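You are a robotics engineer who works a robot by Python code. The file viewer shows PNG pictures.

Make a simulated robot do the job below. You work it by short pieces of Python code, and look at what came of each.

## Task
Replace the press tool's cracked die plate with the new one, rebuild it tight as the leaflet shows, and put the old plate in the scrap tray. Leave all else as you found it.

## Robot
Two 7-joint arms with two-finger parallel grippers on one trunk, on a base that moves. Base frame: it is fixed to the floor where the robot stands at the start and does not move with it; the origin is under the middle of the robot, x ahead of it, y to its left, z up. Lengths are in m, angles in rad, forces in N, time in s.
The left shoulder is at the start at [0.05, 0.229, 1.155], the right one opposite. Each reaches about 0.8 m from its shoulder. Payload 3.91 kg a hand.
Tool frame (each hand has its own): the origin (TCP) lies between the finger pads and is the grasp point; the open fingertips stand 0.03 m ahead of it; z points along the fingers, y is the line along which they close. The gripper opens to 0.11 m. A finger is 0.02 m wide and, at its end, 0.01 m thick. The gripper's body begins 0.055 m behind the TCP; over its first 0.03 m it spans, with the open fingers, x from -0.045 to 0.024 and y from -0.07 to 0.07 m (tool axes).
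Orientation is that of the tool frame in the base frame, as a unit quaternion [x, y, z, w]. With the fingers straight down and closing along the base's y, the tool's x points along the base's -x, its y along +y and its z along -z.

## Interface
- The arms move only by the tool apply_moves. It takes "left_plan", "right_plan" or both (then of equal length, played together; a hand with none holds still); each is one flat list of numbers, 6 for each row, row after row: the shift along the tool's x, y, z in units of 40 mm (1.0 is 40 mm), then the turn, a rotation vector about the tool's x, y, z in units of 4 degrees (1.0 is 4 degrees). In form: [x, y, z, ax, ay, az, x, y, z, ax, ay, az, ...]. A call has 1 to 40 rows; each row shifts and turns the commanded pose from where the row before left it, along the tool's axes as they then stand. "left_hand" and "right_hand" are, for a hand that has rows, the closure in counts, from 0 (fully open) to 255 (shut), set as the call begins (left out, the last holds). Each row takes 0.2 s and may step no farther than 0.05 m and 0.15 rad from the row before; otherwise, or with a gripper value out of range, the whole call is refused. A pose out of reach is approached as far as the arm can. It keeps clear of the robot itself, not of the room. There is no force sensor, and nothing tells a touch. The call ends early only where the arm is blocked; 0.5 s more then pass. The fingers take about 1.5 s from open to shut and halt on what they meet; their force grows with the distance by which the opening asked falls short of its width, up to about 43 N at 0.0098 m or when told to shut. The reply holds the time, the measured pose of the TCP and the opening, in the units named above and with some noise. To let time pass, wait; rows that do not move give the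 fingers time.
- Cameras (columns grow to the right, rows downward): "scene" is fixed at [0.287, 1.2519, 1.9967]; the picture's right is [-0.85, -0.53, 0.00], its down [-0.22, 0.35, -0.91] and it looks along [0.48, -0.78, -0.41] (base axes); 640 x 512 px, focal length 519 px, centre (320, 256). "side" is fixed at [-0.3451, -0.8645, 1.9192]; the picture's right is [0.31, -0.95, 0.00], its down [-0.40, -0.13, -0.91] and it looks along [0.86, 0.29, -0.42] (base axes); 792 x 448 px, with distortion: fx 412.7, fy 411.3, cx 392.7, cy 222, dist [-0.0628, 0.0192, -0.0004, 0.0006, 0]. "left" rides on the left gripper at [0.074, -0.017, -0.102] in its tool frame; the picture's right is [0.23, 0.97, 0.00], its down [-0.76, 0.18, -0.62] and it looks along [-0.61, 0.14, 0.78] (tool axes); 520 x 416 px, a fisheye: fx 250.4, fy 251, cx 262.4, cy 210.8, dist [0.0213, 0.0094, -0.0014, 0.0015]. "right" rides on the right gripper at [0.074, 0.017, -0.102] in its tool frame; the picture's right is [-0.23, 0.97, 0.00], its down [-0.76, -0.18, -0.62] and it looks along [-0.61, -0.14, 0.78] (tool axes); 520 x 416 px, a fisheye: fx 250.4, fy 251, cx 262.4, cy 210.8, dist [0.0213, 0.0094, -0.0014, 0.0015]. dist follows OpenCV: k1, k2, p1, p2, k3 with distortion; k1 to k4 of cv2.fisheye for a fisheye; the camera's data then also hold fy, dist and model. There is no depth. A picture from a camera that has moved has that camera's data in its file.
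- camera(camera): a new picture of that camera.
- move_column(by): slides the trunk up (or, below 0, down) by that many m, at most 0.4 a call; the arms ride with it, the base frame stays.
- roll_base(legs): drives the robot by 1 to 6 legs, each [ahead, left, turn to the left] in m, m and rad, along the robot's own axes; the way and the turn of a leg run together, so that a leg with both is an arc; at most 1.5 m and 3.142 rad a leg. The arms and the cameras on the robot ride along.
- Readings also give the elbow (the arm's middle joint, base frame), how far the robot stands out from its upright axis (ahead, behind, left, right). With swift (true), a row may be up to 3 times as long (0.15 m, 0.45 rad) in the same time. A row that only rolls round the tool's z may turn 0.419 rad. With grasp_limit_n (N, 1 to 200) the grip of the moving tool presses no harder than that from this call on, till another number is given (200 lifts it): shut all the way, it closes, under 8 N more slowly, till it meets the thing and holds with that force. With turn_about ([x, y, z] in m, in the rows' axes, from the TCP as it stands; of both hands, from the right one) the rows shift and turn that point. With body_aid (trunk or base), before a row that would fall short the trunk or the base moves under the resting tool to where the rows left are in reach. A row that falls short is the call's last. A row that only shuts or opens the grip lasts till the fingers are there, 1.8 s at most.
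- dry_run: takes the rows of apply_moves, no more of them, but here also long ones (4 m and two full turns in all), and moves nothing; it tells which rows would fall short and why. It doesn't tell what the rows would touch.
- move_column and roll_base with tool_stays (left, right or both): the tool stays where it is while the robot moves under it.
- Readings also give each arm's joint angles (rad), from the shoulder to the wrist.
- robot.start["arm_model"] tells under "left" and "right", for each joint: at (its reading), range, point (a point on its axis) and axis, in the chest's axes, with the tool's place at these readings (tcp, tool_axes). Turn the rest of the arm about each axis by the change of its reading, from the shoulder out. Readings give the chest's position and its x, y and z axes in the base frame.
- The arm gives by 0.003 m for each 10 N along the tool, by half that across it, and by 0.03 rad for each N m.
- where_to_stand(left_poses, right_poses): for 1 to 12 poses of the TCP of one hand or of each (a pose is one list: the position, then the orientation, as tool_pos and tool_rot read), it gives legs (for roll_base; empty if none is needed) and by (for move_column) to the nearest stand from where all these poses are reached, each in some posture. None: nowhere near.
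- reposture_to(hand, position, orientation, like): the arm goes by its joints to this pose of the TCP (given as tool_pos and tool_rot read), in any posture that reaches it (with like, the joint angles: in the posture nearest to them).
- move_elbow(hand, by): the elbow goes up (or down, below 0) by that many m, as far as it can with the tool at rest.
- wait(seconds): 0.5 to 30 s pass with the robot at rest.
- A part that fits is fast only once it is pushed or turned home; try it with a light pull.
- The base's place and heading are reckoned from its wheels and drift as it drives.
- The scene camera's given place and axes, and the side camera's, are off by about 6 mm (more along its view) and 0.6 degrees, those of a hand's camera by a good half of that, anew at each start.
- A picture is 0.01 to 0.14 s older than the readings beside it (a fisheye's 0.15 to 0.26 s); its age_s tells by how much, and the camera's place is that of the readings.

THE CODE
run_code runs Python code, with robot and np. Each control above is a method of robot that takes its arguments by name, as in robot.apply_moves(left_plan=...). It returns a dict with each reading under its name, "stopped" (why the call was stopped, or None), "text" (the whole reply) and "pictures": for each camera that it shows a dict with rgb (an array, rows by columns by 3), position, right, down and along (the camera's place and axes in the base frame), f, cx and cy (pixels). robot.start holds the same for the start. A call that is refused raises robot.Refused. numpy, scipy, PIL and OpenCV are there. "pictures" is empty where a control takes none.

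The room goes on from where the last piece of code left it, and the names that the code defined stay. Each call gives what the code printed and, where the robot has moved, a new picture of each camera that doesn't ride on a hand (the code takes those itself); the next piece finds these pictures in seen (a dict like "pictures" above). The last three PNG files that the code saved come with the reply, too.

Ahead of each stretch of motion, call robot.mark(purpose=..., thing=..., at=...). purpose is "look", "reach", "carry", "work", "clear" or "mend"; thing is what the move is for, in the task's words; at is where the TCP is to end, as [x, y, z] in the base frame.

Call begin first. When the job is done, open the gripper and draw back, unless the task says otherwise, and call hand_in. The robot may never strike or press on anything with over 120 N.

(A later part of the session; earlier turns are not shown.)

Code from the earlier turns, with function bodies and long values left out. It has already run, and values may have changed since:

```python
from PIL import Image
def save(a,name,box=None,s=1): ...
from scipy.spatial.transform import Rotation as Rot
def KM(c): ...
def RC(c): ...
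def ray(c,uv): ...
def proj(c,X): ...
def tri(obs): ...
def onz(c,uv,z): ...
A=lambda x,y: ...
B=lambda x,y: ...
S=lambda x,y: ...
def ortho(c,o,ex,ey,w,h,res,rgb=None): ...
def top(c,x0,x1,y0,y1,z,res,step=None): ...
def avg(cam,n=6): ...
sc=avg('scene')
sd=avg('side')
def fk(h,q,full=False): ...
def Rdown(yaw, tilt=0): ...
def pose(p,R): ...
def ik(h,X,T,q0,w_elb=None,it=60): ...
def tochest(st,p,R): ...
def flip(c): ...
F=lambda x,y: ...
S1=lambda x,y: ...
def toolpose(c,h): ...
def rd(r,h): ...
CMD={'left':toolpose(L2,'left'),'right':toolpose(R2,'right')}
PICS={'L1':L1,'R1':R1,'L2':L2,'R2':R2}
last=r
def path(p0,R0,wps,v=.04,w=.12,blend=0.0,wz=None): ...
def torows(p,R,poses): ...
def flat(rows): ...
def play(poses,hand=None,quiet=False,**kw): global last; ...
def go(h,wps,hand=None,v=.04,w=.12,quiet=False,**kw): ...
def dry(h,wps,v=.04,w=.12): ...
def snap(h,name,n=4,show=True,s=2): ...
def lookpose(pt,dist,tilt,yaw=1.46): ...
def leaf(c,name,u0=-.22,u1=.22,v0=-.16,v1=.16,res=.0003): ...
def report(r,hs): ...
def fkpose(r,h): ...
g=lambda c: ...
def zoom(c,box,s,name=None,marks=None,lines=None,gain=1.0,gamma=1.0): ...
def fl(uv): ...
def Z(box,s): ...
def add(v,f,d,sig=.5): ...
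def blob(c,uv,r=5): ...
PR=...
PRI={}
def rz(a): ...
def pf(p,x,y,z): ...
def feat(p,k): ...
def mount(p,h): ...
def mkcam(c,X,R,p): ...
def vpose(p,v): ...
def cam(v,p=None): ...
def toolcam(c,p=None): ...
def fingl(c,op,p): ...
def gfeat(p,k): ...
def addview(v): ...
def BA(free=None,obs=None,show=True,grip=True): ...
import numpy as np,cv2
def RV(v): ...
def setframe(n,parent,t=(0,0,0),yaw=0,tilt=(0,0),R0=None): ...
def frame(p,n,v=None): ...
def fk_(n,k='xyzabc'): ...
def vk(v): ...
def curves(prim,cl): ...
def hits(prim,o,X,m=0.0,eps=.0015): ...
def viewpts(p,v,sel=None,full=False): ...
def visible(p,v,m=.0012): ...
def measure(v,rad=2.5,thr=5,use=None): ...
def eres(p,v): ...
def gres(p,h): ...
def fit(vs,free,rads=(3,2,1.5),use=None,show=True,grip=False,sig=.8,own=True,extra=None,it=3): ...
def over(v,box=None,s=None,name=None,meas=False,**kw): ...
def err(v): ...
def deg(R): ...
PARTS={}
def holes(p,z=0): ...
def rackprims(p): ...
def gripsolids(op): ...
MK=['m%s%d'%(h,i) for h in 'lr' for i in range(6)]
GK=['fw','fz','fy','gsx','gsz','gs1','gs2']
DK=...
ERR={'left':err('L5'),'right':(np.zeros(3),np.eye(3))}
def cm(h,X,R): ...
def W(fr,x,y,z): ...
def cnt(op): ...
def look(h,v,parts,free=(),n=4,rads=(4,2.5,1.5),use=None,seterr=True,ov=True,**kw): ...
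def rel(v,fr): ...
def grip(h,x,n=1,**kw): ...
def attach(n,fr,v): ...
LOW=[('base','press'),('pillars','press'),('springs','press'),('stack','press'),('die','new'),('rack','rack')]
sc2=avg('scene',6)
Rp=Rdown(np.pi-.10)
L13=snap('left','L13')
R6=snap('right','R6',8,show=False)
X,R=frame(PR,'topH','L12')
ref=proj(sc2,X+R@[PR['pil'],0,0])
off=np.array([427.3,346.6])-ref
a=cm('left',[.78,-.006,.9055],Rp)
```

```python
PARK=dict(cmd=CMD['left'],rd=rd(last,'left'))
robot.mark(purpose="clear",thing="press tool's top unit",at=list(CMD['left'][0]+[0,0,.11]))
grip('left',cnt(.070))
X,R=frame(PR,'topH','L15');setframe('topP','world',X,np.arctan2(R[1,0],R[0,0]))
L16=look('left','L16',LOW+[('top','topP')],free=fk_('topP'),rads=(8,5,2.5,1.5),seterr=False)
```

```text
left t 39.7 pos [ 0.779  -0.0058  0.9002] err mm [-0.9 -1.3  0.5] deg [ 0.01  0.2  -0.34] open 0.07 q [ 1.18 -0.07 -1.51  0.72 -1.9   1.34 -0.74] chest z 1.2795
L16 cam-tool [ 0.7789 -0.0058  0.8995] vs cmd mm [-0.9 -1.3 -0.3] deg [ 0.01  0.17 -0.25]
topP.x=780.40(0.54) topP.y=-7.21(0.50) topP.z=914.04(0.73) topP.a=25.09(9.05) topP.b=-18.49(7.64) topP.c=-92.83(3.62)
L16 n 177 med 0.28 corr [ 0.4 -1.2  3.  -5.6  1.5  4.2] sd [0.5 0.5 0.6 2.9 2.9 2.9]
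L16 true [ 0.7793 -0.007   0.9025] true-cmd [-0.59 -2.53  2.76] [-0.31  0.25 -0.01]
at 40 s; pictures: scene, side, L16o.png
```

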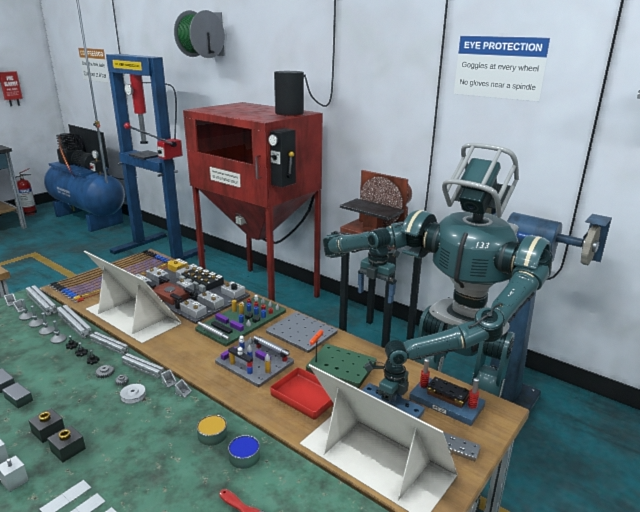

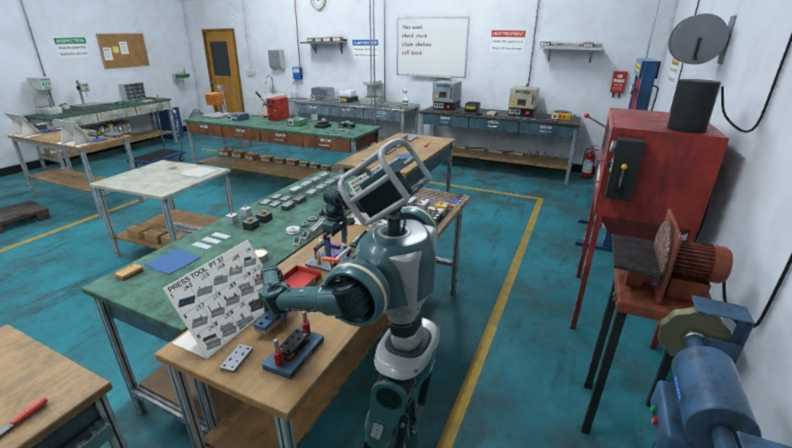

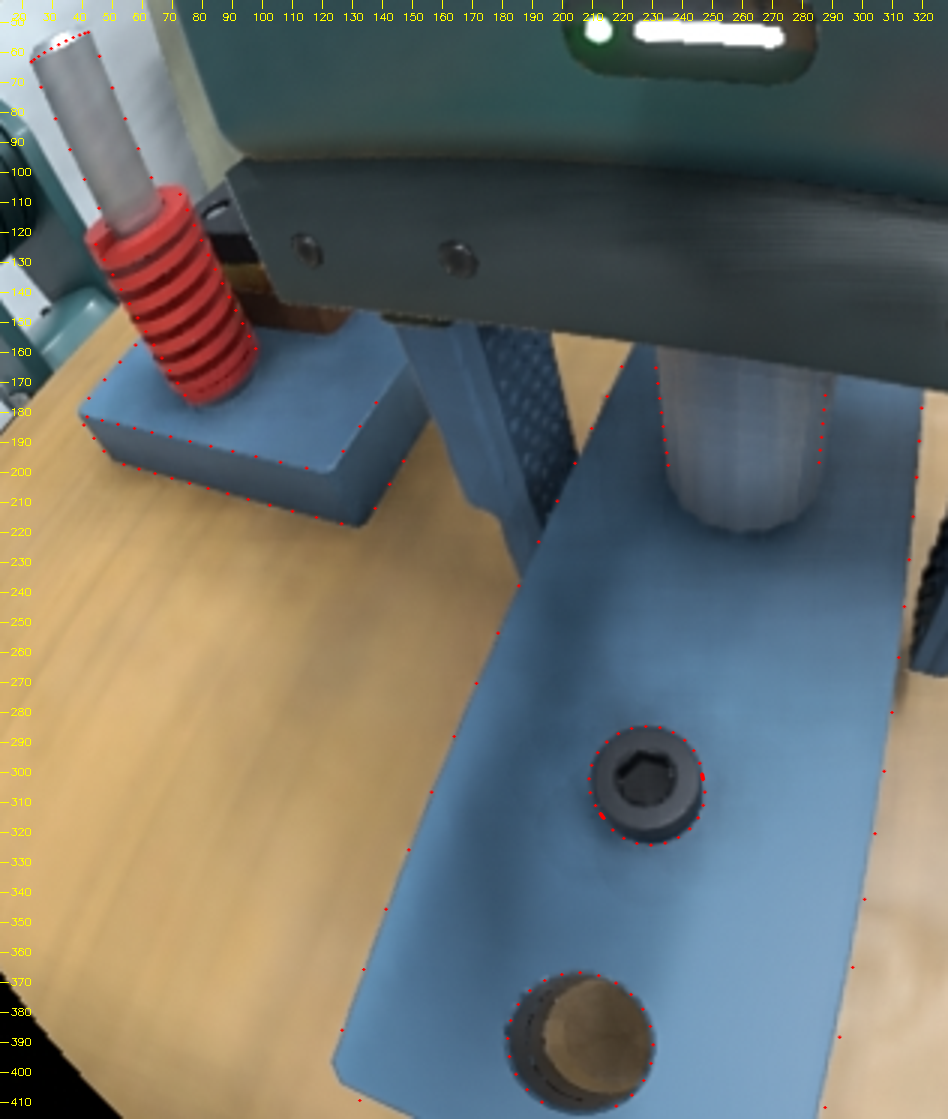

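```python
e1=tri([(sc,B(668,320)),(sd,S(731,155))]);e2=tri([(sc,B(733,246)),(sd,S(796,160))]);kb=tri([(sc,B(697,430)),(sd,S(772,237))])
print(e1,e2,kb)
kb2=onz(cam('R4'),F(646.5,479),PR['rack.z']);print('key base',kb2,onz(cam('L2'),F(1014,588),PR['rack.z']),W('rack',2*PR['kdx'],PR['kdy'],0))
off=kb2-kb[0];print('handle',e1[0]+off,e2[0]+off,np.linalg.norm(e1[0]-e2[0]),np.arctan2(*(e2[0]-e1[0])[[1,0]]))
def vcam(h,X,R): return mkcam(PICS['L2' if h=='left' else 'R2'],np.array(X),R,PR)
tg=np.array([W('press',x,y,z) for x,y,z in((-.0486,-.0158,.037),(.0486,.0158,.037),(-.06,-.028,0),(.06,-.028,0),(-.06,.028,.03),(-.0486,-.0158,.08),(.0486,.0158,.08))])
for X,yaw,roll,tilt in(((.47,-.17,.925),1.8,22,0),((.475,-.16,.92),1.7,25,5),((.48,-.18,.93),1.9,28,8),((.47,-.16,.93),1.9,30,0)):
    R=Rdown(yaw,np.radians(tilt))@Rot.from_euler('x',np.radians(roll)).as_matrix();c=vcam('left',X,R)
    pts=np.array([X+R@p for p in([0,-.055,.03],[0,-.07,-.055],[-.045,-.07,-.055],[0,0,-.19],[0,.055,.03])])
    print(X,'z',R[:,2],'cam',c['position'],'\n',fl(proj(c,tg)).round().tolist(),'\n',pts.round(3).tolist(),np.linalg.norm(tg[:2]-c['position'],axis=1))
```

```text
(array([ 1.1217, -0.0364,  0.9746]), array([1.25  , 0.9468])) (array([ 1.1265, -0.1169,  0.9801]), array([1.1816, 0.9372])) (array([ 1.1283, -0.0782,  0.8683]), array([1.0609, 0.8213]))
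key base [ 1.1198 -0.1011  0.8737] [ 1.1206 -0.0997  0.8737] [ 1.1193 -0.0997  0.8737]
handle [ 1.1132 -0.0593  0.98  ] [ 1.118  -0.1398  0.9855] 0.08082810604081185 -1.5122388787802312
(0.47, -0.17, 0.925) z [ 0.3648  0.0851 -0.9272] cam [ 0.4637 -0.2502  1.0271] 
 [[404.0, 327.0], [468.0, 341.0], [354.0, 342.0], [434.0, 393.0], [398.0, 274.0], [459.0, 312.0], [510.0, 330.0]] 
 [[0.531, -0.156, 0.918], [0.513, -0.16, 1.002], [0.503, -0.116, 1.002], [0.401, -0.186, 1.101], [0.431, -0.179, 0.877]] [0.1923 0.2784]
(0.475, -0.16, 0.92) z [ 0.4089  0.1328 -0.9029] cam [ 0.4565 -0.2483  1.0136] 
 [[402.0, 322.0], [460.0, 329.0], [351.0, 343.0], [432.0, 383.0], [388.0, 269.0], [458.0, 300.0], [501.0, 313.0]] 
 [[0.537, -0.152, 0.916], [0.516, -0.162, 0.999], [0.51, -0.117, 1.003], [0.397, -0.185, 1.092], [0.438, -0.16, 0.87]] [0.189  0.2786]
(0.48, -0.18, 0.93) z [ 0.4045  0.2681 -0.8744] cam [ 0.4759 -0.2762  1.0174] 
 [[380.0, 330.0], [443.0, 357.0], [329.0, 346.0], [409.0, 410.0], [374.0, 282.0], [434.0, 308.0], [485.0, 342.0]] 
 [[0.539, -0.16, 0.929], [0.518, -0.179, 1.011], [0.503, -0.137, 1.017], [0.403, -0.231, 1.096], [0.445, -0.184, 0.878]] [0.1907 0.2749]
(0.47, -0.16, 0.93) z [ 0.4732  0.1616 -0.866 ] cam [ 0.4585 -0.245   1.0277] 
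 [[371.0, 359.0], [431.0, 379.0], [319.0, 366.0], [390.0, 424.0], [373.0, 305.0], [427.0, 353.0], [474.0, 374.0]] 
 [[0.529, -0.14, 0.932], [0.501, -0.149, 1.013], [0.487, -0.107, 1.013], [0.38, -0.191, 1.095], [0.439, -0.171, 0.877]] [0.1943 0.2812]
at 40 s; pictures: none, as the robot has not moved
```

```python
OBSV=(np.array([.468,-.17,.925]),Rdown(1.8)@Rot.from_euler('x',np.radians(22)).as_matrix())
c0=CMD['left'][0]
pl=path(*CMD['left'],[(c0+[0,0,.05],None,.02),(c0+[0,0,.10],None,.03),(c0+[-.04,-.005,.135],Rdown(2.95)),([.57,-.04,1.045],Rdown(2.3)),([.485,-.12,1.01],Rdown(1.9)@Rot.from_euler('x',np.radians(14)).as_matrix()),(OBSV[0],OBSV[1],.025)])
KEY0=np.array([1.1195,-.1000,.982])
pr=path(*CMD['right'],[([1.07,-.14,1.11],Rdown(.55)),(KEY0+[0,0,.07],Rdown(.068),.025)],w=.09)
print(len(pl),len(pr))
print(robot.dry_run(left_plan=flat(torows(*CMD['left'],pl)))['text'],robot.dry_run(right_plan=flat(torows(*CMD['right'],pr)))['text'])
robot.mark(purpose="reach",thing="T-handle hex key (left hand draws clear)",at=list(KEY0+[0,0,.07]))
play({'left':pl,'right':pr})
L17=snap('left','L17',8);R7=snap('right','R7',8)
```

```text
20 17
every row is in reach every row is in reach
left t 44.8 pos [ 0.4679 -0.1694  0.9268] err mm [-0.1  0.6  1.8] deg [ 0.02 -0.07  0.02] open 0.07 q [ 0.94  1.35 -1.49  2.05 -1.74  0.83 -2.14] chest z 1.2768
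right t 44.8 pos [ 1.1175 -0.0985  1.0521] err mm [-2.   1.5  0.1] deg [-0.23 -0.12  0.12] open 0.11 q [ 1.25  1.02 -1.24  1.55 -1.74  1.63 -1.25] chest z 1.2768
L17 cam-tool [ 0.4681 -0.1693  0.9263] vs cmd mm [0.1 0.7 1.3] deg [-0.04 -0.05  0.02]
R7 cam-tool [ 1.1187 -0.0987  1.0537] vs cmd mm [-0.8  1.3  1.7] deg [-0.26 -0.3  -0.03]
at 45 s; pictures: scene, side, L17.png, R7.png
```

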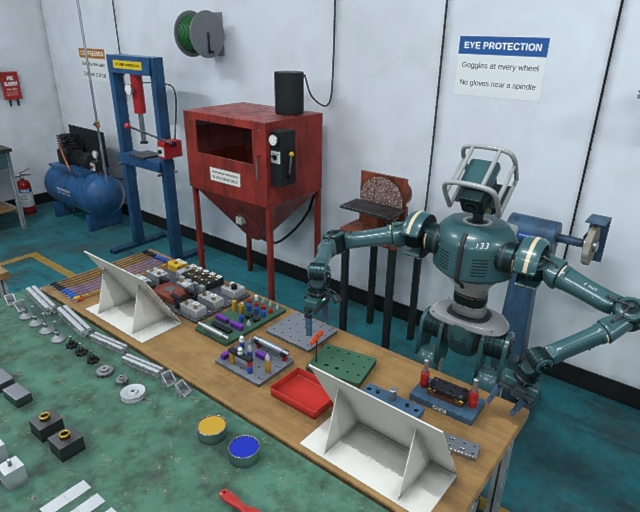

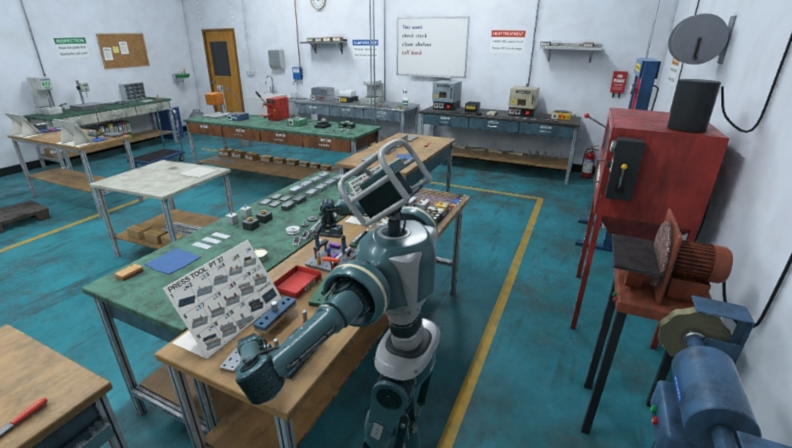

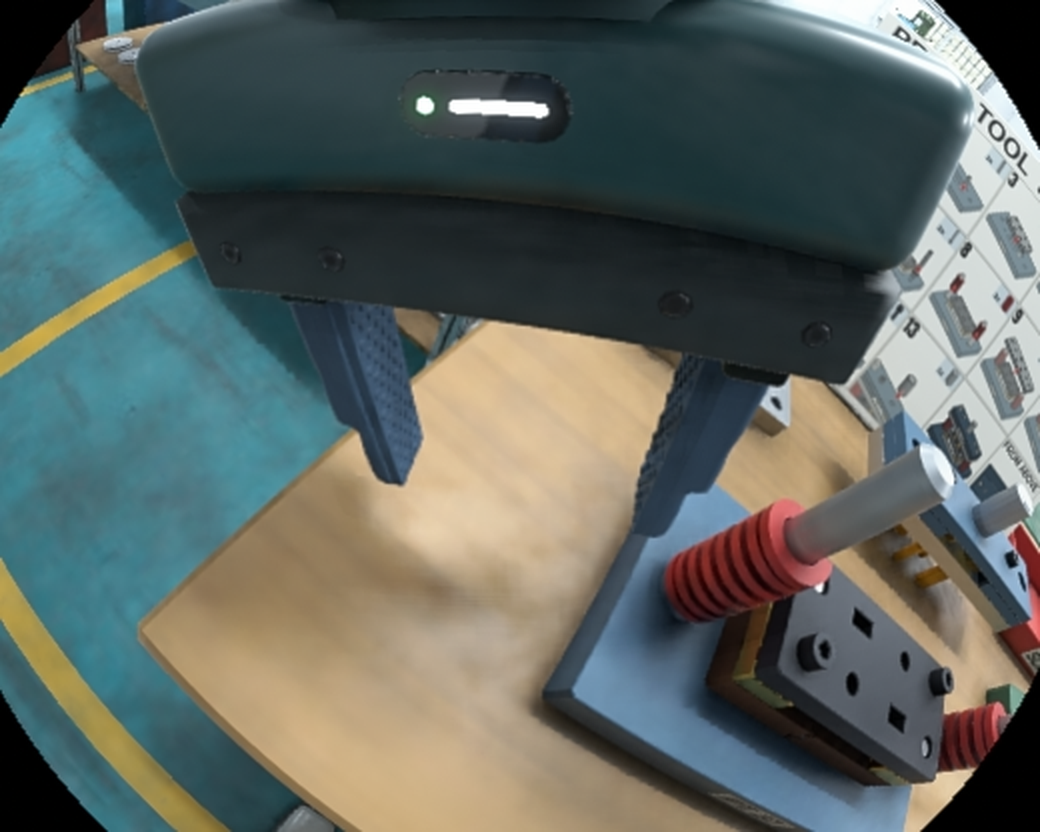

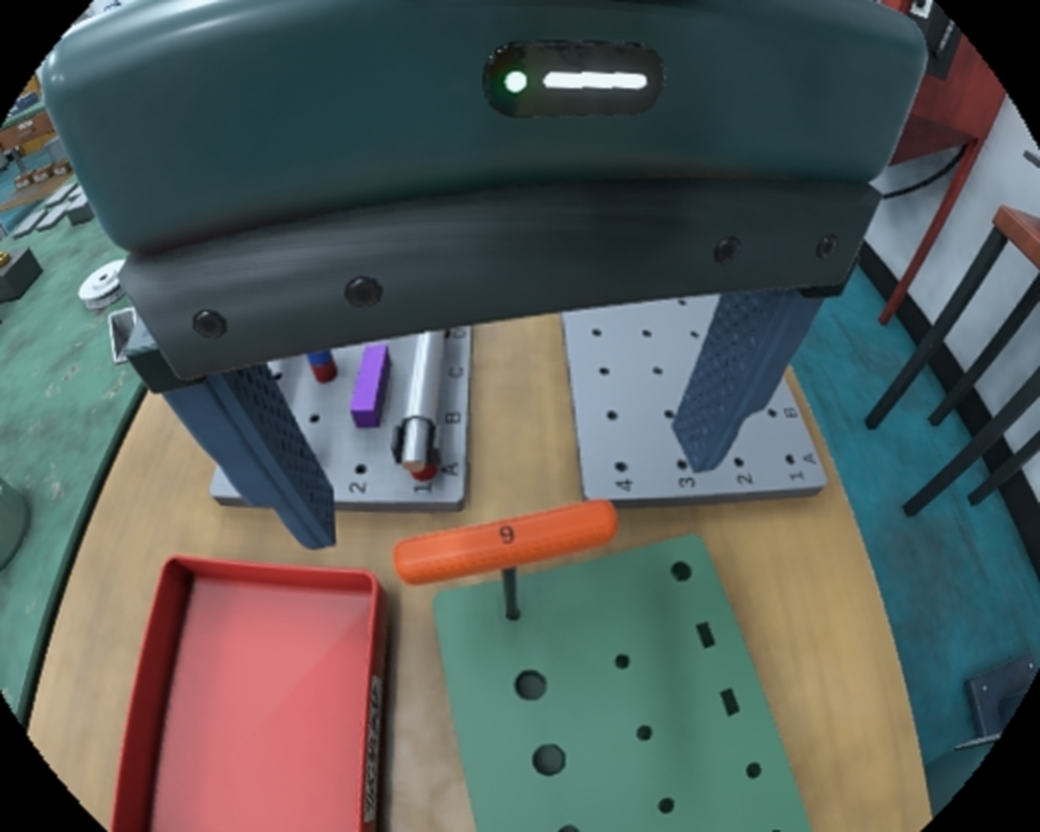

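```python
PR.update(dt=.015,gt=.0075,st=.0105,gw=.013,gx=.0486,hr=.0055,hh=.006,sph=.060,spr=.0142,kl=.042,khr=.0085,ksr=.0032,kL=.125,sdx=PR['dx'],sdy=PR['dy'])
setframe('old','press',(0,0,PR['dt']));setframe('strip','press',(0,0,.033))
setframe('gL','press',(-PR['gx'],0,.0225));setframe('gR','press',(PR['gx'],0,.0225),np.pi)
setframe('sL','press',(-PR['hx'],-PR['hy'],.039));setframe('sR','press',(PR['hx'],PR['hy'],.039))
PARTS['strip']=lambda p:[('box',0,0,-p['st'],0,p['sdx'],p['sdy'],'tv')]+holes(p)
PARTS['diebody']=lambda p:[('box',0,0,-p['dt'],0,p['dx'],p['dy'],'tvb')]
PARTS['guidebody']=lambda p:[('box',0,0,-p['gt'],0,p['gw'],p['dy'],'tv')]
PARTS['head']=lambda p:[('cyl',0,0,-p['hh'],0,p['hr'],'Tbs')]
PARTS['springs']=lambda p:[('cyl',s*p['pil'],0,0,p['sph'],p['spr'],'') for s in(-1,1)]
setframe('key','world',KEY0,.068)
RZY=Rot.from_euler('x',-np.pi/2).as_matrix()
setframe('keyh','key',R0=RZY)
PARTS['shaft']=lambda p:[('cyl',0,0,-p['kL'],-.009,p['ksr'],'s')]
PARTS['handle']=lambda p:[('cyl',0,0,-p['kl']+.002,p['kl']-.002,p['khr'],'s'),('cyl',0,0,-p['kl'],p['kl'],p['khr']-.003,'')]
STK=[('diebody','old'),('guidebody','gL'),('guidebody','gR'),('strip','strip'),('head','sL'),('head','sR')]
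BASE=[('base','press'),('pillars','press'),('springs','press')]
for v in('L17','R6','R7'): addview(v)
L17['parts']=BASE+STK;R6['parts']=BASE+STK+[('die','new'),('rack','rack')];R7['parts']=[('rack','rack'),('shaft','key'),('handle','keyh')]
for v in('L13','L16'): PICS[v]['parts']=BASE+STK
fit(['L17'],[],rads=(6,4,2.5),use=['base','pillars'])
fit(['R6'],[],rads=(4,2.5),use=['base','pillars','rack','die'])
fit(['R7'],[],rads=(5,2.5),use=['rack'])
over('L17',(260,200,520,416),5,gamma=.75);over('R7',(180,230,420,416),5);over('L13',(40,100,160,200),9,gamma=.7)
```

```text
L17 n 70 med 0.19 corr [ 2.6 -1.1 -1.3  0.4 -2.6 -0.2] sd [0.2 0.4 0.3 3.  2.7 2.6]

R6 n 777 med 0.09 corr [-0.1 -0.1 -1.1 -2.  -2.7  1.5] sd [0.4 0.5 0.3 1.5 1.  0.4]

R7 n 252 med 0.35 corr [-1.2 -0.6 -1.4  0.2  2.3  1.7] sd [0.6 0.5 0.5 3.  2.8 1.6]
at 45 s; pictures: L17o.png, R7o.png, L13o.png
```

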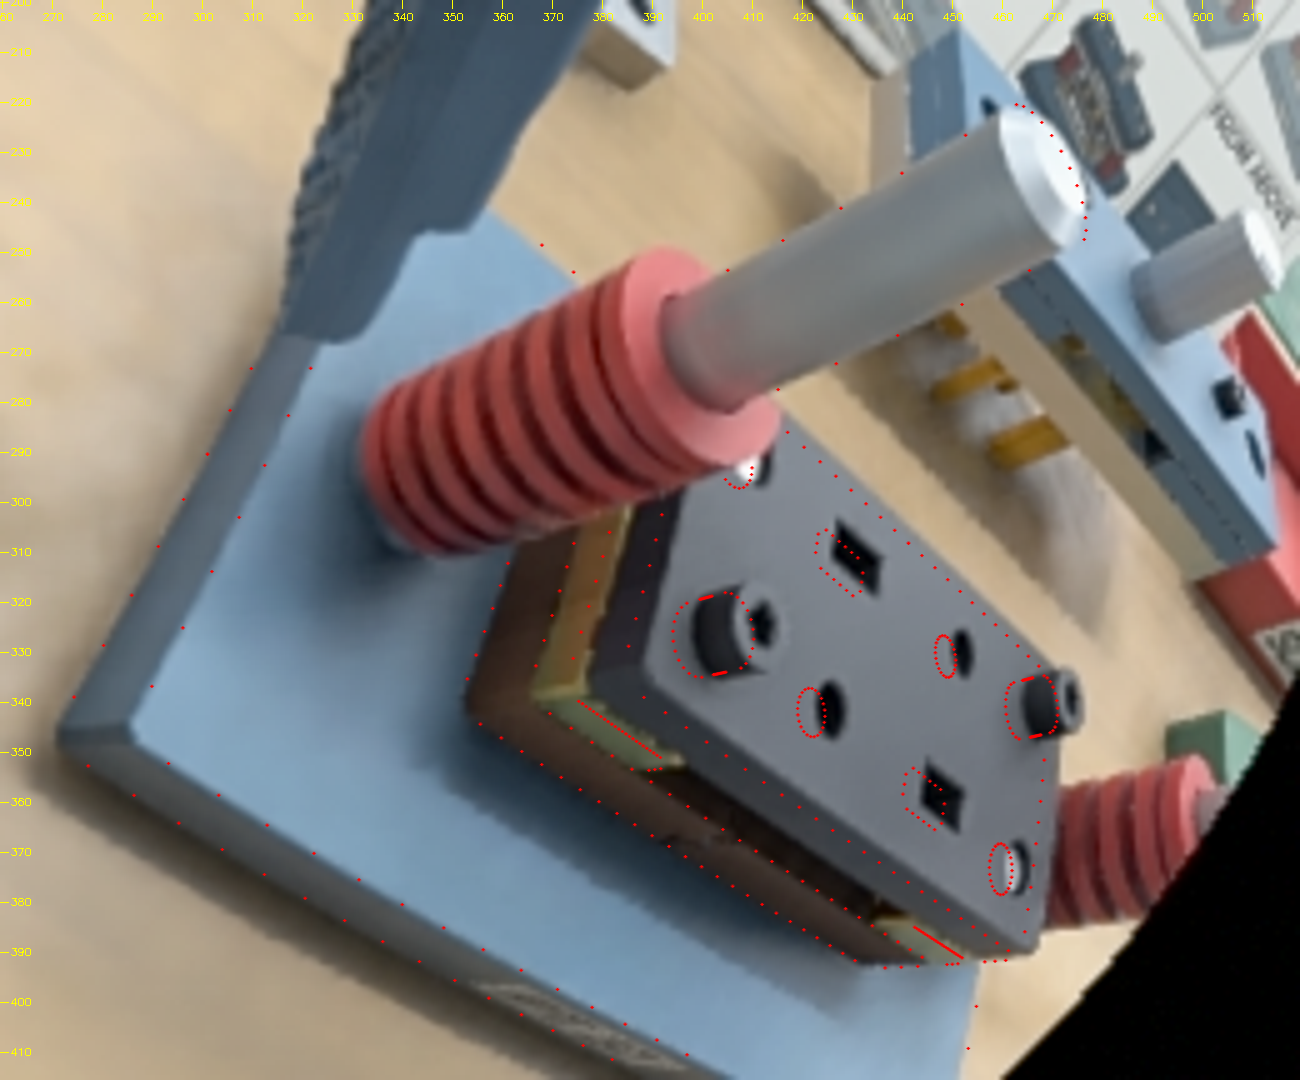

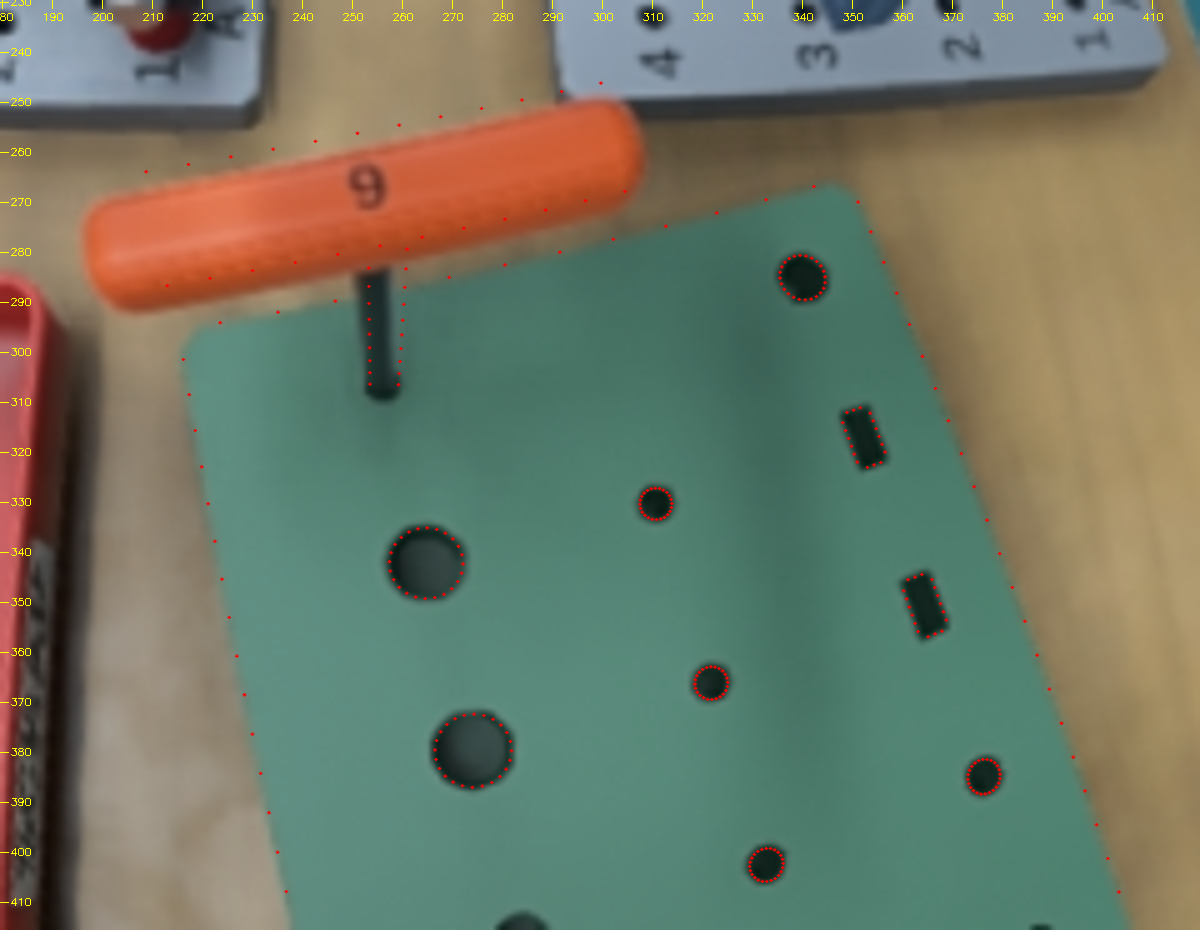

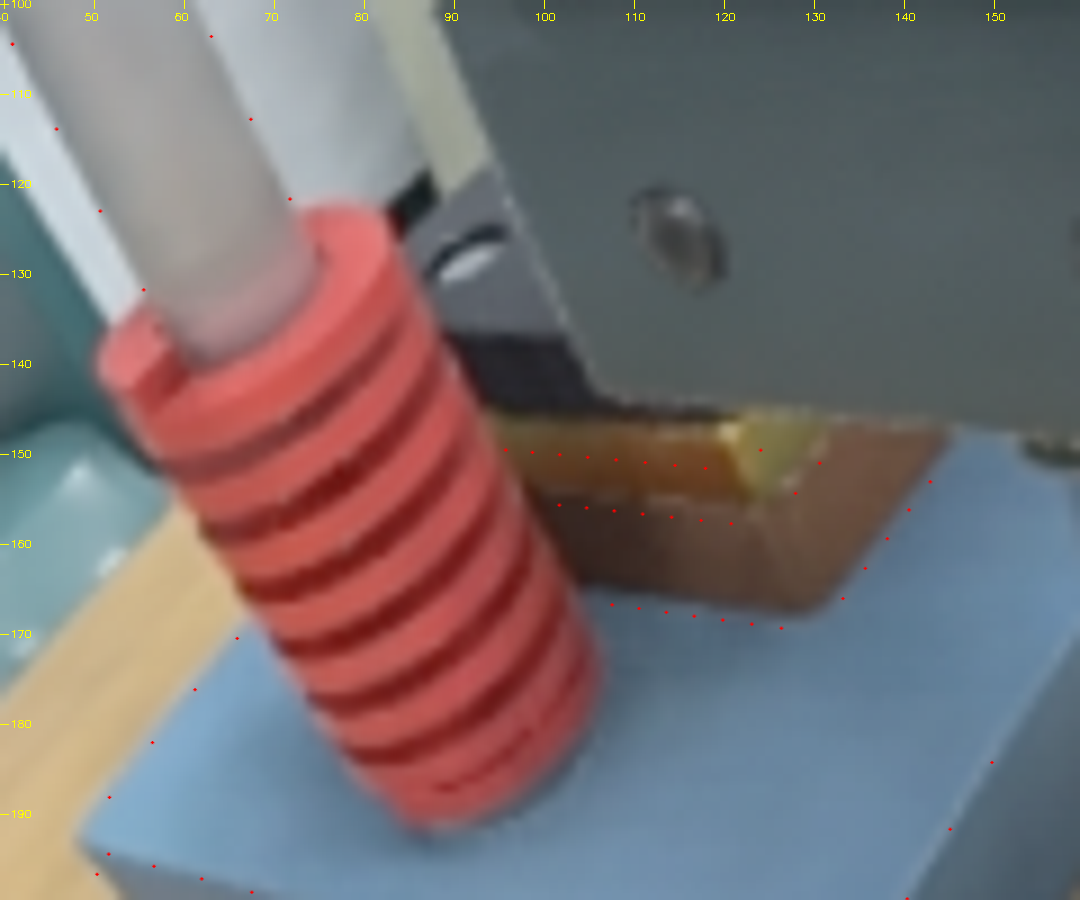

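```python
PR.update(dt=.0165,gt=.010,st=.011)
def layers():
    PR['old.z']=PR['dt'];PR['gL.z']=PR['gR.z']=PR['dt']+PR['gt'];PR['strip.z']=PR['gL.z']+PR['st'];PR['sL.z']=PR['sR.z']=PR['strip.z']+PR['hh']
layers()
PARTS['stk']=lambda p:[('box',0,0,0,p['dt'],p['dx'],p['dy'],'tvb')]+[('box',s*(p['dx']-p['gw']),0,p['dt'],p['dt']+p['gt'],p['gw'],p['dy'],'tv') for s in(-1,1)]+[('box',0,0,p['dt']+p['gt'],p['dt']+p['gt']+p['st'],p['dx'],p['dy'],'tv')]+holes(p,p['dt']+p['gt']+p['st'])
PARTS['heads']=lambda p:[('cyl',s*p['hx'],s*p['hy'],p['dt']+p['gt']+p['st'],p['dt']+p['gt']+p['st']+p['hh'],p['hr'],'Tbs') for s in(-1,1)]
STK0=[('stk','press'),('heads','press')]
for v in('L17','L13','L16'): PICS[v]['parts']=BASE+STK0
R6['parts']=BASE+STK0+[('die','new'),('rack','rack')]
for k in('dt','gt','st','gw','hh','hr','bt'): PRI[k]=(PR[k],.002)
DK2=DK+['dt','gt','st','gw','hh','hr','bt']
PR['key.z']=.978;PR['key.y']=-.0985
fit(['L17'],['dt','gt','st','hh'],rads=(3,2))
VS=['L2','L5','R1','R4','L6','L17','R6','R7','L13']
L13['mask']=[(100,0,520,150),(150,140,520,416)]
fit(VS,MK+GK+DK2+['od0','od1','od2']+fk_('press','xyzc')+fk_('top','xyzc')+fk_('new','xyzc')+fk_('rack','xyzc'),grip=True,use=['base','pillars','top','die','rack','stk','heads'],rads=(2.5,1.5))
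layers()
over('L17',(260,200,520,416),5,gamma=.75)
```

```text
dt=15.48(0.48) gt=9.66(0.49) st=11.41(0.25) hh=7.00(0.32)
L17 n 449 med 0.35 corr [ 2.5 -1.4 -1.   1.4 -1.5  1.4] sd [0.2 0.3 0.3 2.3 1.5 1.3]
ml0=2.82(0.40) ml1=1.37(0.25) ml2=-1.91(0.72) ml3=-2.22(1.22) ml4=-3.65(1.70) ml5=1.58(1.45) mr0=-0.70(0.39) mr1=0.84(0.27) mr2=1.92(0.72) mr3=4.75(1.33) mr4=0.15(1.76) mr5=-4.95(1.53) fw=9.55(0.11) fz=30.14(0.55) fy=55.74(0.24) gsx=22.85(0.53) gsz=-63.02(0.73) gs1=25.14(0.26) gs2=45.97(0.46) bx=109.38(0.24) by=59.63(0.14) pil=85.14(0.19) ph=110.72(0.40) pr=7.87(0.08) tx=101.22(0.24) ty=27.60(0.10) tt=19.46(1.43) ht=13.46(1.43) kr=11.95(0.16) kh=39.87(0.52) sx=53.65(0.14) shr=6.56(0.06) shh=6.31(0.37) dx=61.54(0.17) dy=28.70(0.10) hx=48.59(0.14) hy=15.82(0.09) ox=18.87(0.13) oy=13.83(0.12) rx=17.80(0.19) ry=13.87(0.12) dr=4.61(0.10) sr=3.88(0.11) orr=3.92(0.08) rhx=7.09(0.14) rhy=3.78(0.09) kdx=41.91(0.11) kdy=51.82(0.13) Kx=105.50(0.36) Ky=84.50(0.25) Kox=0.24(0.29) Koy=10.80(0.19) rr0=4.91(0.13) rr1=8.15(0.11) rr2=3.75(0.07) rr3=4.01(0.10) rr4=5.99(0.16) dt=15.91(0.48) gt=9.95(0.47) st=11.63(0.27) gw=12.68(0.38) hh=5.90(0.34) hr=6.31(0.09) bt=24.16(0.45) od0=-0.27(1.81) od1=0.06(1.60) od2=-1.45(3.92) press.x=646.71(0.46) press.y=-162.01(0.45) press.z=875.01(0.92) press.c=-95.62(1.64) top.x=-0.31(0.15) top.y=0.13(0.12) top.z=94.83(0.40) top.c=0.28(1.38) new.x=555.00(0.65) new.y=19.92(0.67) new.z=865.81(1.03) new.c=49.70(2.51) rack.x=1040.05(0.64) rack.y=-156.77(0.61) rack.z=873.28(1.07) rack.c=66.64(1.63)
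L2 n 909 med 0.14 corr [-2.9 -0.5 -0.1 -1.5 -1.3  1.7] sd [0.5 0.5 0.5 1.8 1.7 1.6]
L5 n 386 med 0.16 corr [ 0.7  2.2 -0.1  0.9  6.5 -9.6] sd [0.5 0.5 0.5 1.7 2.6 1.9]
R1 n 810 med 0.11 corr [-0.   0.  -0.1 -0.3 -1.6 -0.2] sd [1.  1.  0.6 1.9 1.7 3.6]
R4 n 978 med 0.12 corr [-0.2  0.7 -0.4 -1.  -2.3 -0.3] sd [0.6 0.6 0.5 1.9 1.6 1.7]
L6 n 301 med 0.12 corr [ 1.4 -1.   2.  -1.   1.2  1.2] sd [0.5 0.5 0.5 1.9 2.3 1.8]
L17 n 439 med 0.19 corr [ 1.2 -0.9  0.3  1.1 -0.6  1.4] sd [0.7 0.6 0.6 2.6 2.  2. ]
R6 n 1097 med 0.12 corr [ 0.2 -0.4 -0.6 -0.8 -2.5  0.7] sd [0.6 0.6 0.5 2.1 1.7 1.7]
R7 n 252 med 0.22 corr [-0.6 -0.3 -0.8  0.4  1.   1.1] sd [0.8 0.7 0.7 3.2 3.2 2.2]
L13 n 78 med 0.21 corr [ 0.3  0.3 -0.2  0.8 -3.6  1.1] sd [0.7 0.7 0.7 3.  3.1 3. ]
at 45 s; pictures: L17o.png
```

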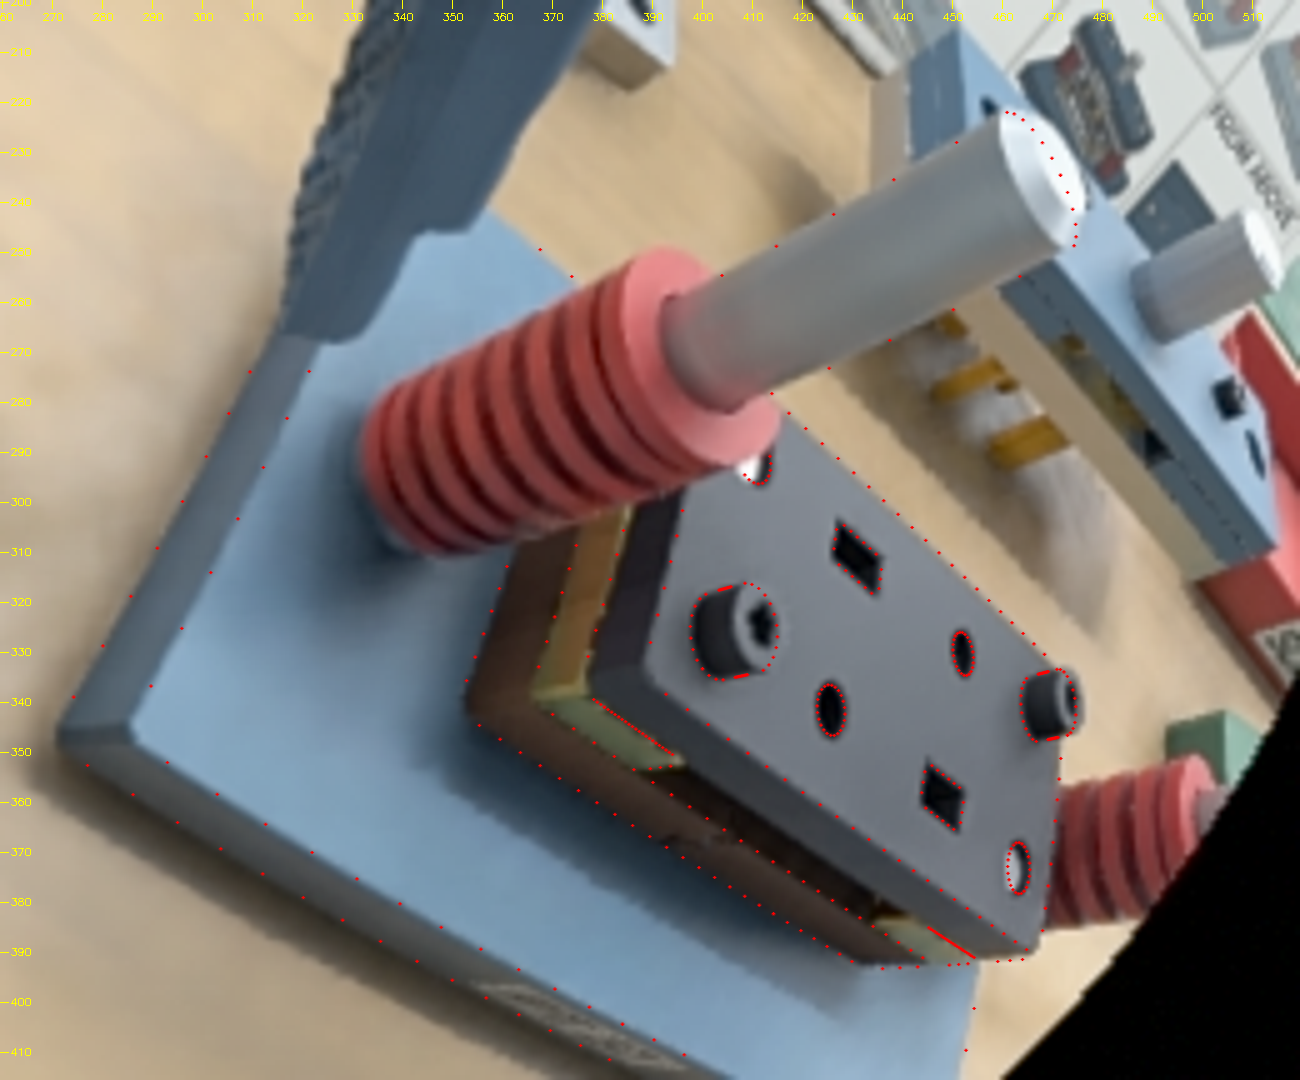

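```python
kb=onz(cam('R7'),fl((256,306)),PR['rack.z']);print(kb,W('rack',2*PR['kdx'],PR['kdy'],0))
setframe('key','world',[*W('rack',2*PR['kdx'],PR['kdy'],0)[:2],.979],PR['rack.c'])
PR['kL']=.105
R6['parts']=BASE+STK0+[('die','new'),('rack','rack'),('shaft','key'),('handle','keyh')]
for k in('key.a','key.b'):PRI[k]=(0,.02)
PRI['khr']=(.008,.002);PRI['ksr']=(.0032,.0004)
fit(['R6','R7'],fk_('key')+['khr','ksr'],rads=(4,2.5,1.5),use=['shaft','handle'],own=False)
X,R=frame(PR,'key')
for uv in((196.3,279),(308.5,258.5)): print(R.T@(onz(cam('R7'),fl(uv),X[2])-X))
over('R7',(180,230,330,330),7);over('R6',(300,170,370,260),10)
```

```text
[ 1.1206 -0.0994  0.8733] [ 1.1202 -0.0995  0.8733]
key.x=1117.88(0.68) key.y=-96.23(0.51) key.z=980.18(1.47) key.a=-20.52(7.91) key.b=-12.98(10.55) key.c=67.63(9.52) khr=9.01(0.20) ksr=2.84(0.16)
R6 n 32 med 0.18 corr [ 0.2 -0.4 -0.6 -0.8 -2.5  0.7] sd 
R7 n 43 med 0.18 corr [-0.6 -0.3 -0.8  0.4  1.   1.1] sd 
[0.002  0.0427 0.0009]
[ 0.0005 -0.0438 -0.0009]
at 45 s; pictures: R7o.png, R6o.png
```

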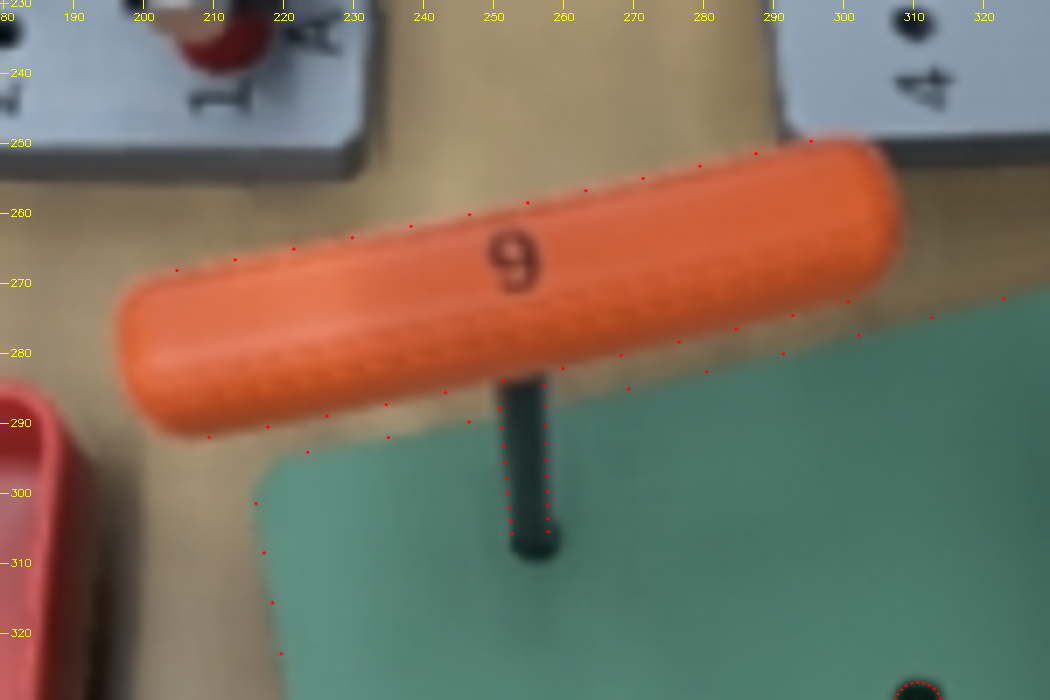

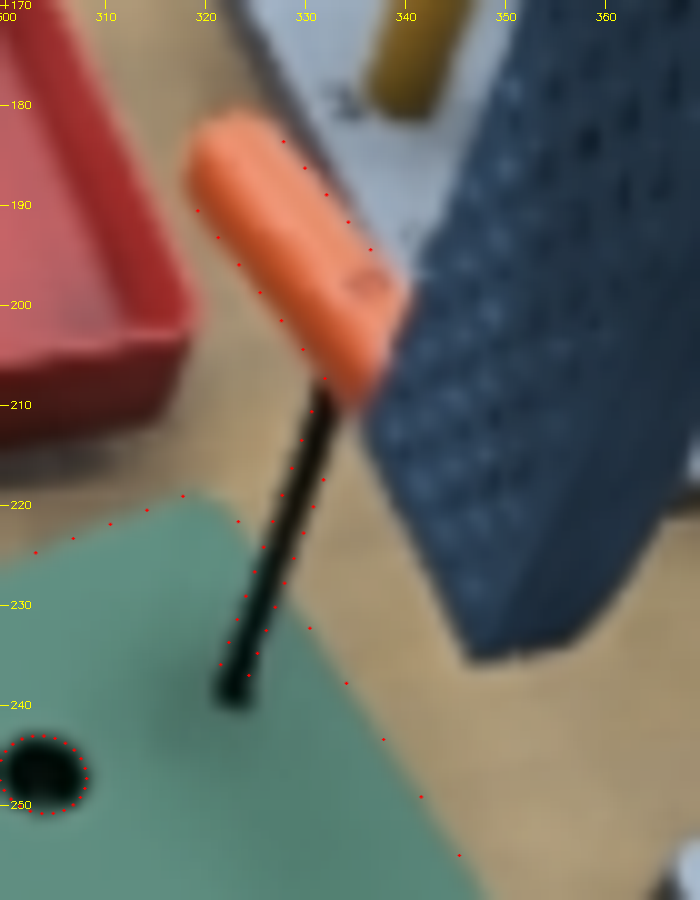

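```python
ERR['right']=err('R7');ERR['left']=err('L17');print(ERR['right'][0]*1e3,deg(ERR['right'][1]))
PR['kl']=.043
PARTS['handle']=lambda p:[('cyl',0,0,-p['kl']+.003,p['kl']-.003,p['khr'],'s'),('cyl',0,0,-p['kl'],p['kl'],p['khr']-.003,'')]
gK=(W('key',0,0,.005),Rdown(PR['key.c']))
robot.mark(purpose="reach",thing="T-handle hex key",at=list(gK[0]))
go('right',[cm('right',*gK)],v=.018)
RK=[('rack','rack'),('shaft','key'),('handle','keyh')]
R8=look('right','R8',RK,use=['rack'],ov=False)
fit(['R6','R7','R8'],fk_('key')+['khr','ksr'],rads=(5,2.5,1.5),use=['shaft','handle'],own=False)
over('R8',(100,130,440,416));print(rel('R8','key'))
```

```text
[-1.4294  0.9676  0.9196] [-0.234  -0.2359  0.0324]
right t 46.2 pos [ 1.1181 -0.0955  0.9844] err mm [-1.1  1.6  0.1] deg [-0.12 -0.12  0.17] open 0.11 q [ 1.14  0.99 -1.28  1.49 -1.79  1.48 -1.28] chest z 1.2768
R8 cam-tool [ 1.1182 -0.096   0.9852] vs cmd mm [-1.   1.1  0.9] deg [-0.09 -0.1  -0.03]

R8 n 251 med 0.28 corr [ 0.5 -0.5  0.3 -2.4 -0.7  1.8] sd [0.4 0.4 0.4 3.  2.7 1.5]
R8 true [ 1.1187 -0.0965  0.9855] true-cmd [-0.56  0.61  1.28] [-0.22 -0.14  0.08]
key.x=1117.81(0.53) key.y=-96.07(0.29) key.z=980.32(0.83) key.a=-22.96(4.70) key.b=-13.86(9.03) key.c=66.47(5.69) khr=9.24(0.11) ksr=2.84(0.10)
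R6 n 32 med 0.10 corr [ 0.2 -0.4 -0.6 -0.8 -2.5  0.7] sd 
R7 n 42 med 0.28 corr [-0.6 -0.3 -0.8  0.4  1.   1.1] sd 
R8 n 46 med 0.12 corr [ 0.5 -0.5  0.3 -2.4 -0.7  1.8] sd 
(array([ 0.91, -0.6 ,  5.19]), array([1.38, 0.8 , 0.12]))
at 46 s; pictures: scene, side, R8o.png
```

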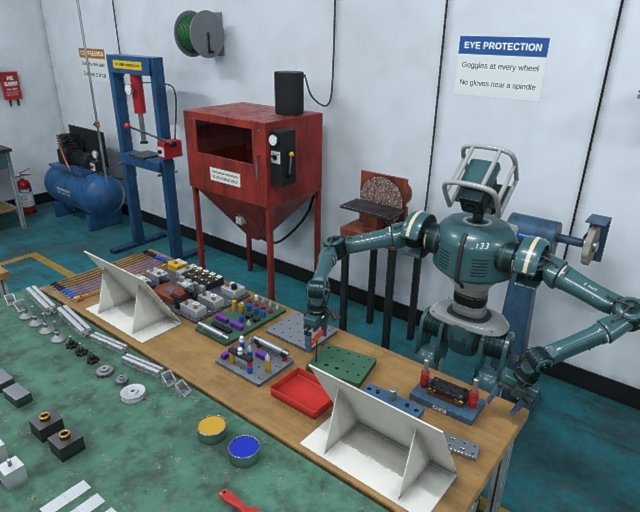

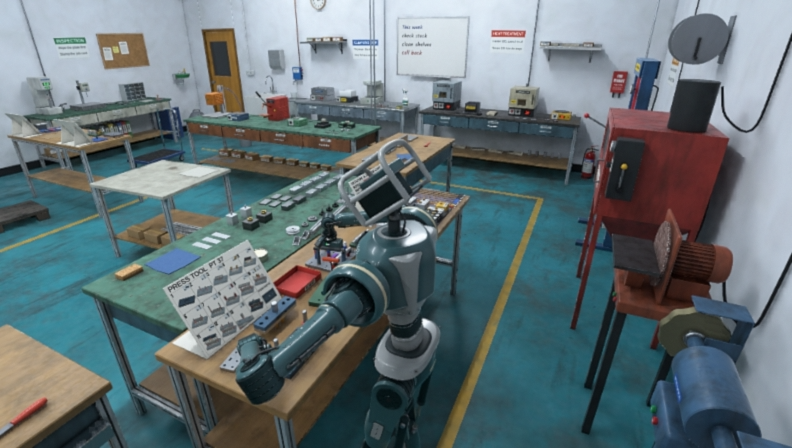

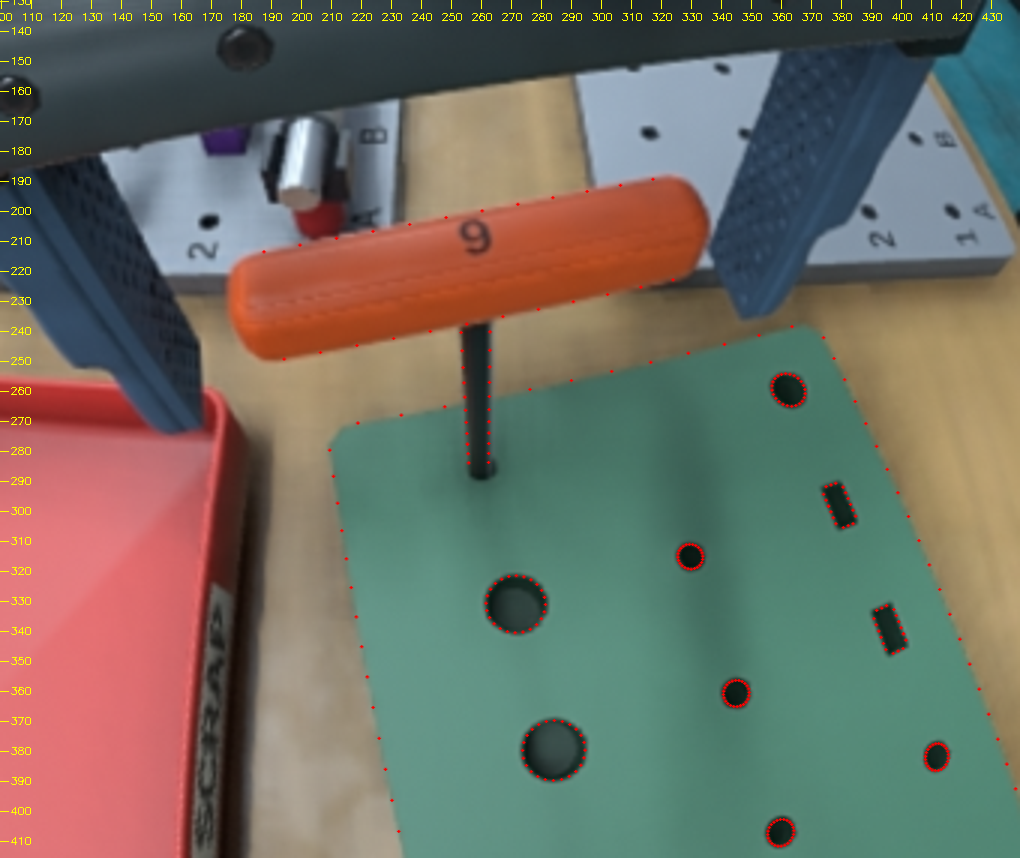

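```python
gK=(np.array([PR['key.x'],-.0990,.9853]),RV([0,-.012,0])@Rdown(PR['key.c']))
go('right',[cm('right',*gK)],hand=cnt(.095),quiet=True)
grip('right',255)
R9=look('right','R9',RK,use=['rack'],ov=False)
KEYHOME=dict(cmd=CMD['right'],true=vpose(PR,'R9'))
robot.mark(purpose="carry",thing="T-handle hex key",at=list(gK[0]+[0,0,.035]))
go('right',[(CMD['right'][0]+[0,0,.032],None)],v=.012)
R10=look('right','R10',RK,use=['rack'],ov=False)
Image.fromarray(np.hstack([zoom(R9,(160,180,350,330),4),zoom(R10,(160,180,350,330),4)])).save('a.png')
zoom(R10,(230,225,290,325),10,'b.png',gamma=.7)
```

```text
right t 48.2 pos [ 1.1179 -0.0976  0.985 ] err mm [-0.5  2.   1. ] deg [-0.08 -0.25  0.17] open 0.0834 q [ 1.17  1.   -1.32  1.5  -1.79  1.47 -1.26] chest z 1.2765
R9 cam-tool [ 1.118  -0.0979  0.9858] vs cmd mm [-0.4  1.7  1.8] deg [-0.24 -0.15  0.13]

R9 n 245 med 0.31 corr [-0.3 -0.4 -0.5 -0.5 -0.4  0.8] sd [0.4 0.4 0.4 3.  2.8 1.5]
R9 true [ 1.1177 -0.0983  0.9853] true-cmd [-0.7   1.28  1.31] [-0.27 -0.17  0.18]
right t 49.4 pos [ 1.1185 -0.0988  1.0151] err mm [ 0.1  0.8 -0.9] deg [-0.08 -0.25  0.17] open 0.0834 q [ 1.22  1.01 -1.29  1.54 -1.76  1.54 -1.25] chest z 1.2765
R10 cam-tool [ 1.1178 -0.0981  1.0173] vs cmd mm [-0.6  1.5  1.3] deg [-0.31 -0.18  0.11]

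R10 n 251 med 0.30 corr [-0.2 -0.4 -1.9  1.7 -0.2  1.3] sd [0.5 0.4 0.5 3.  2.9 1.6]
R10 true [ 1.1176 -0.0986  1.0154] true-cmd [-0.82  1.04 -0.66] [-0.21 -0.19  0.19]
at 49 s; pictures: scene, side, a.png, b.png
```

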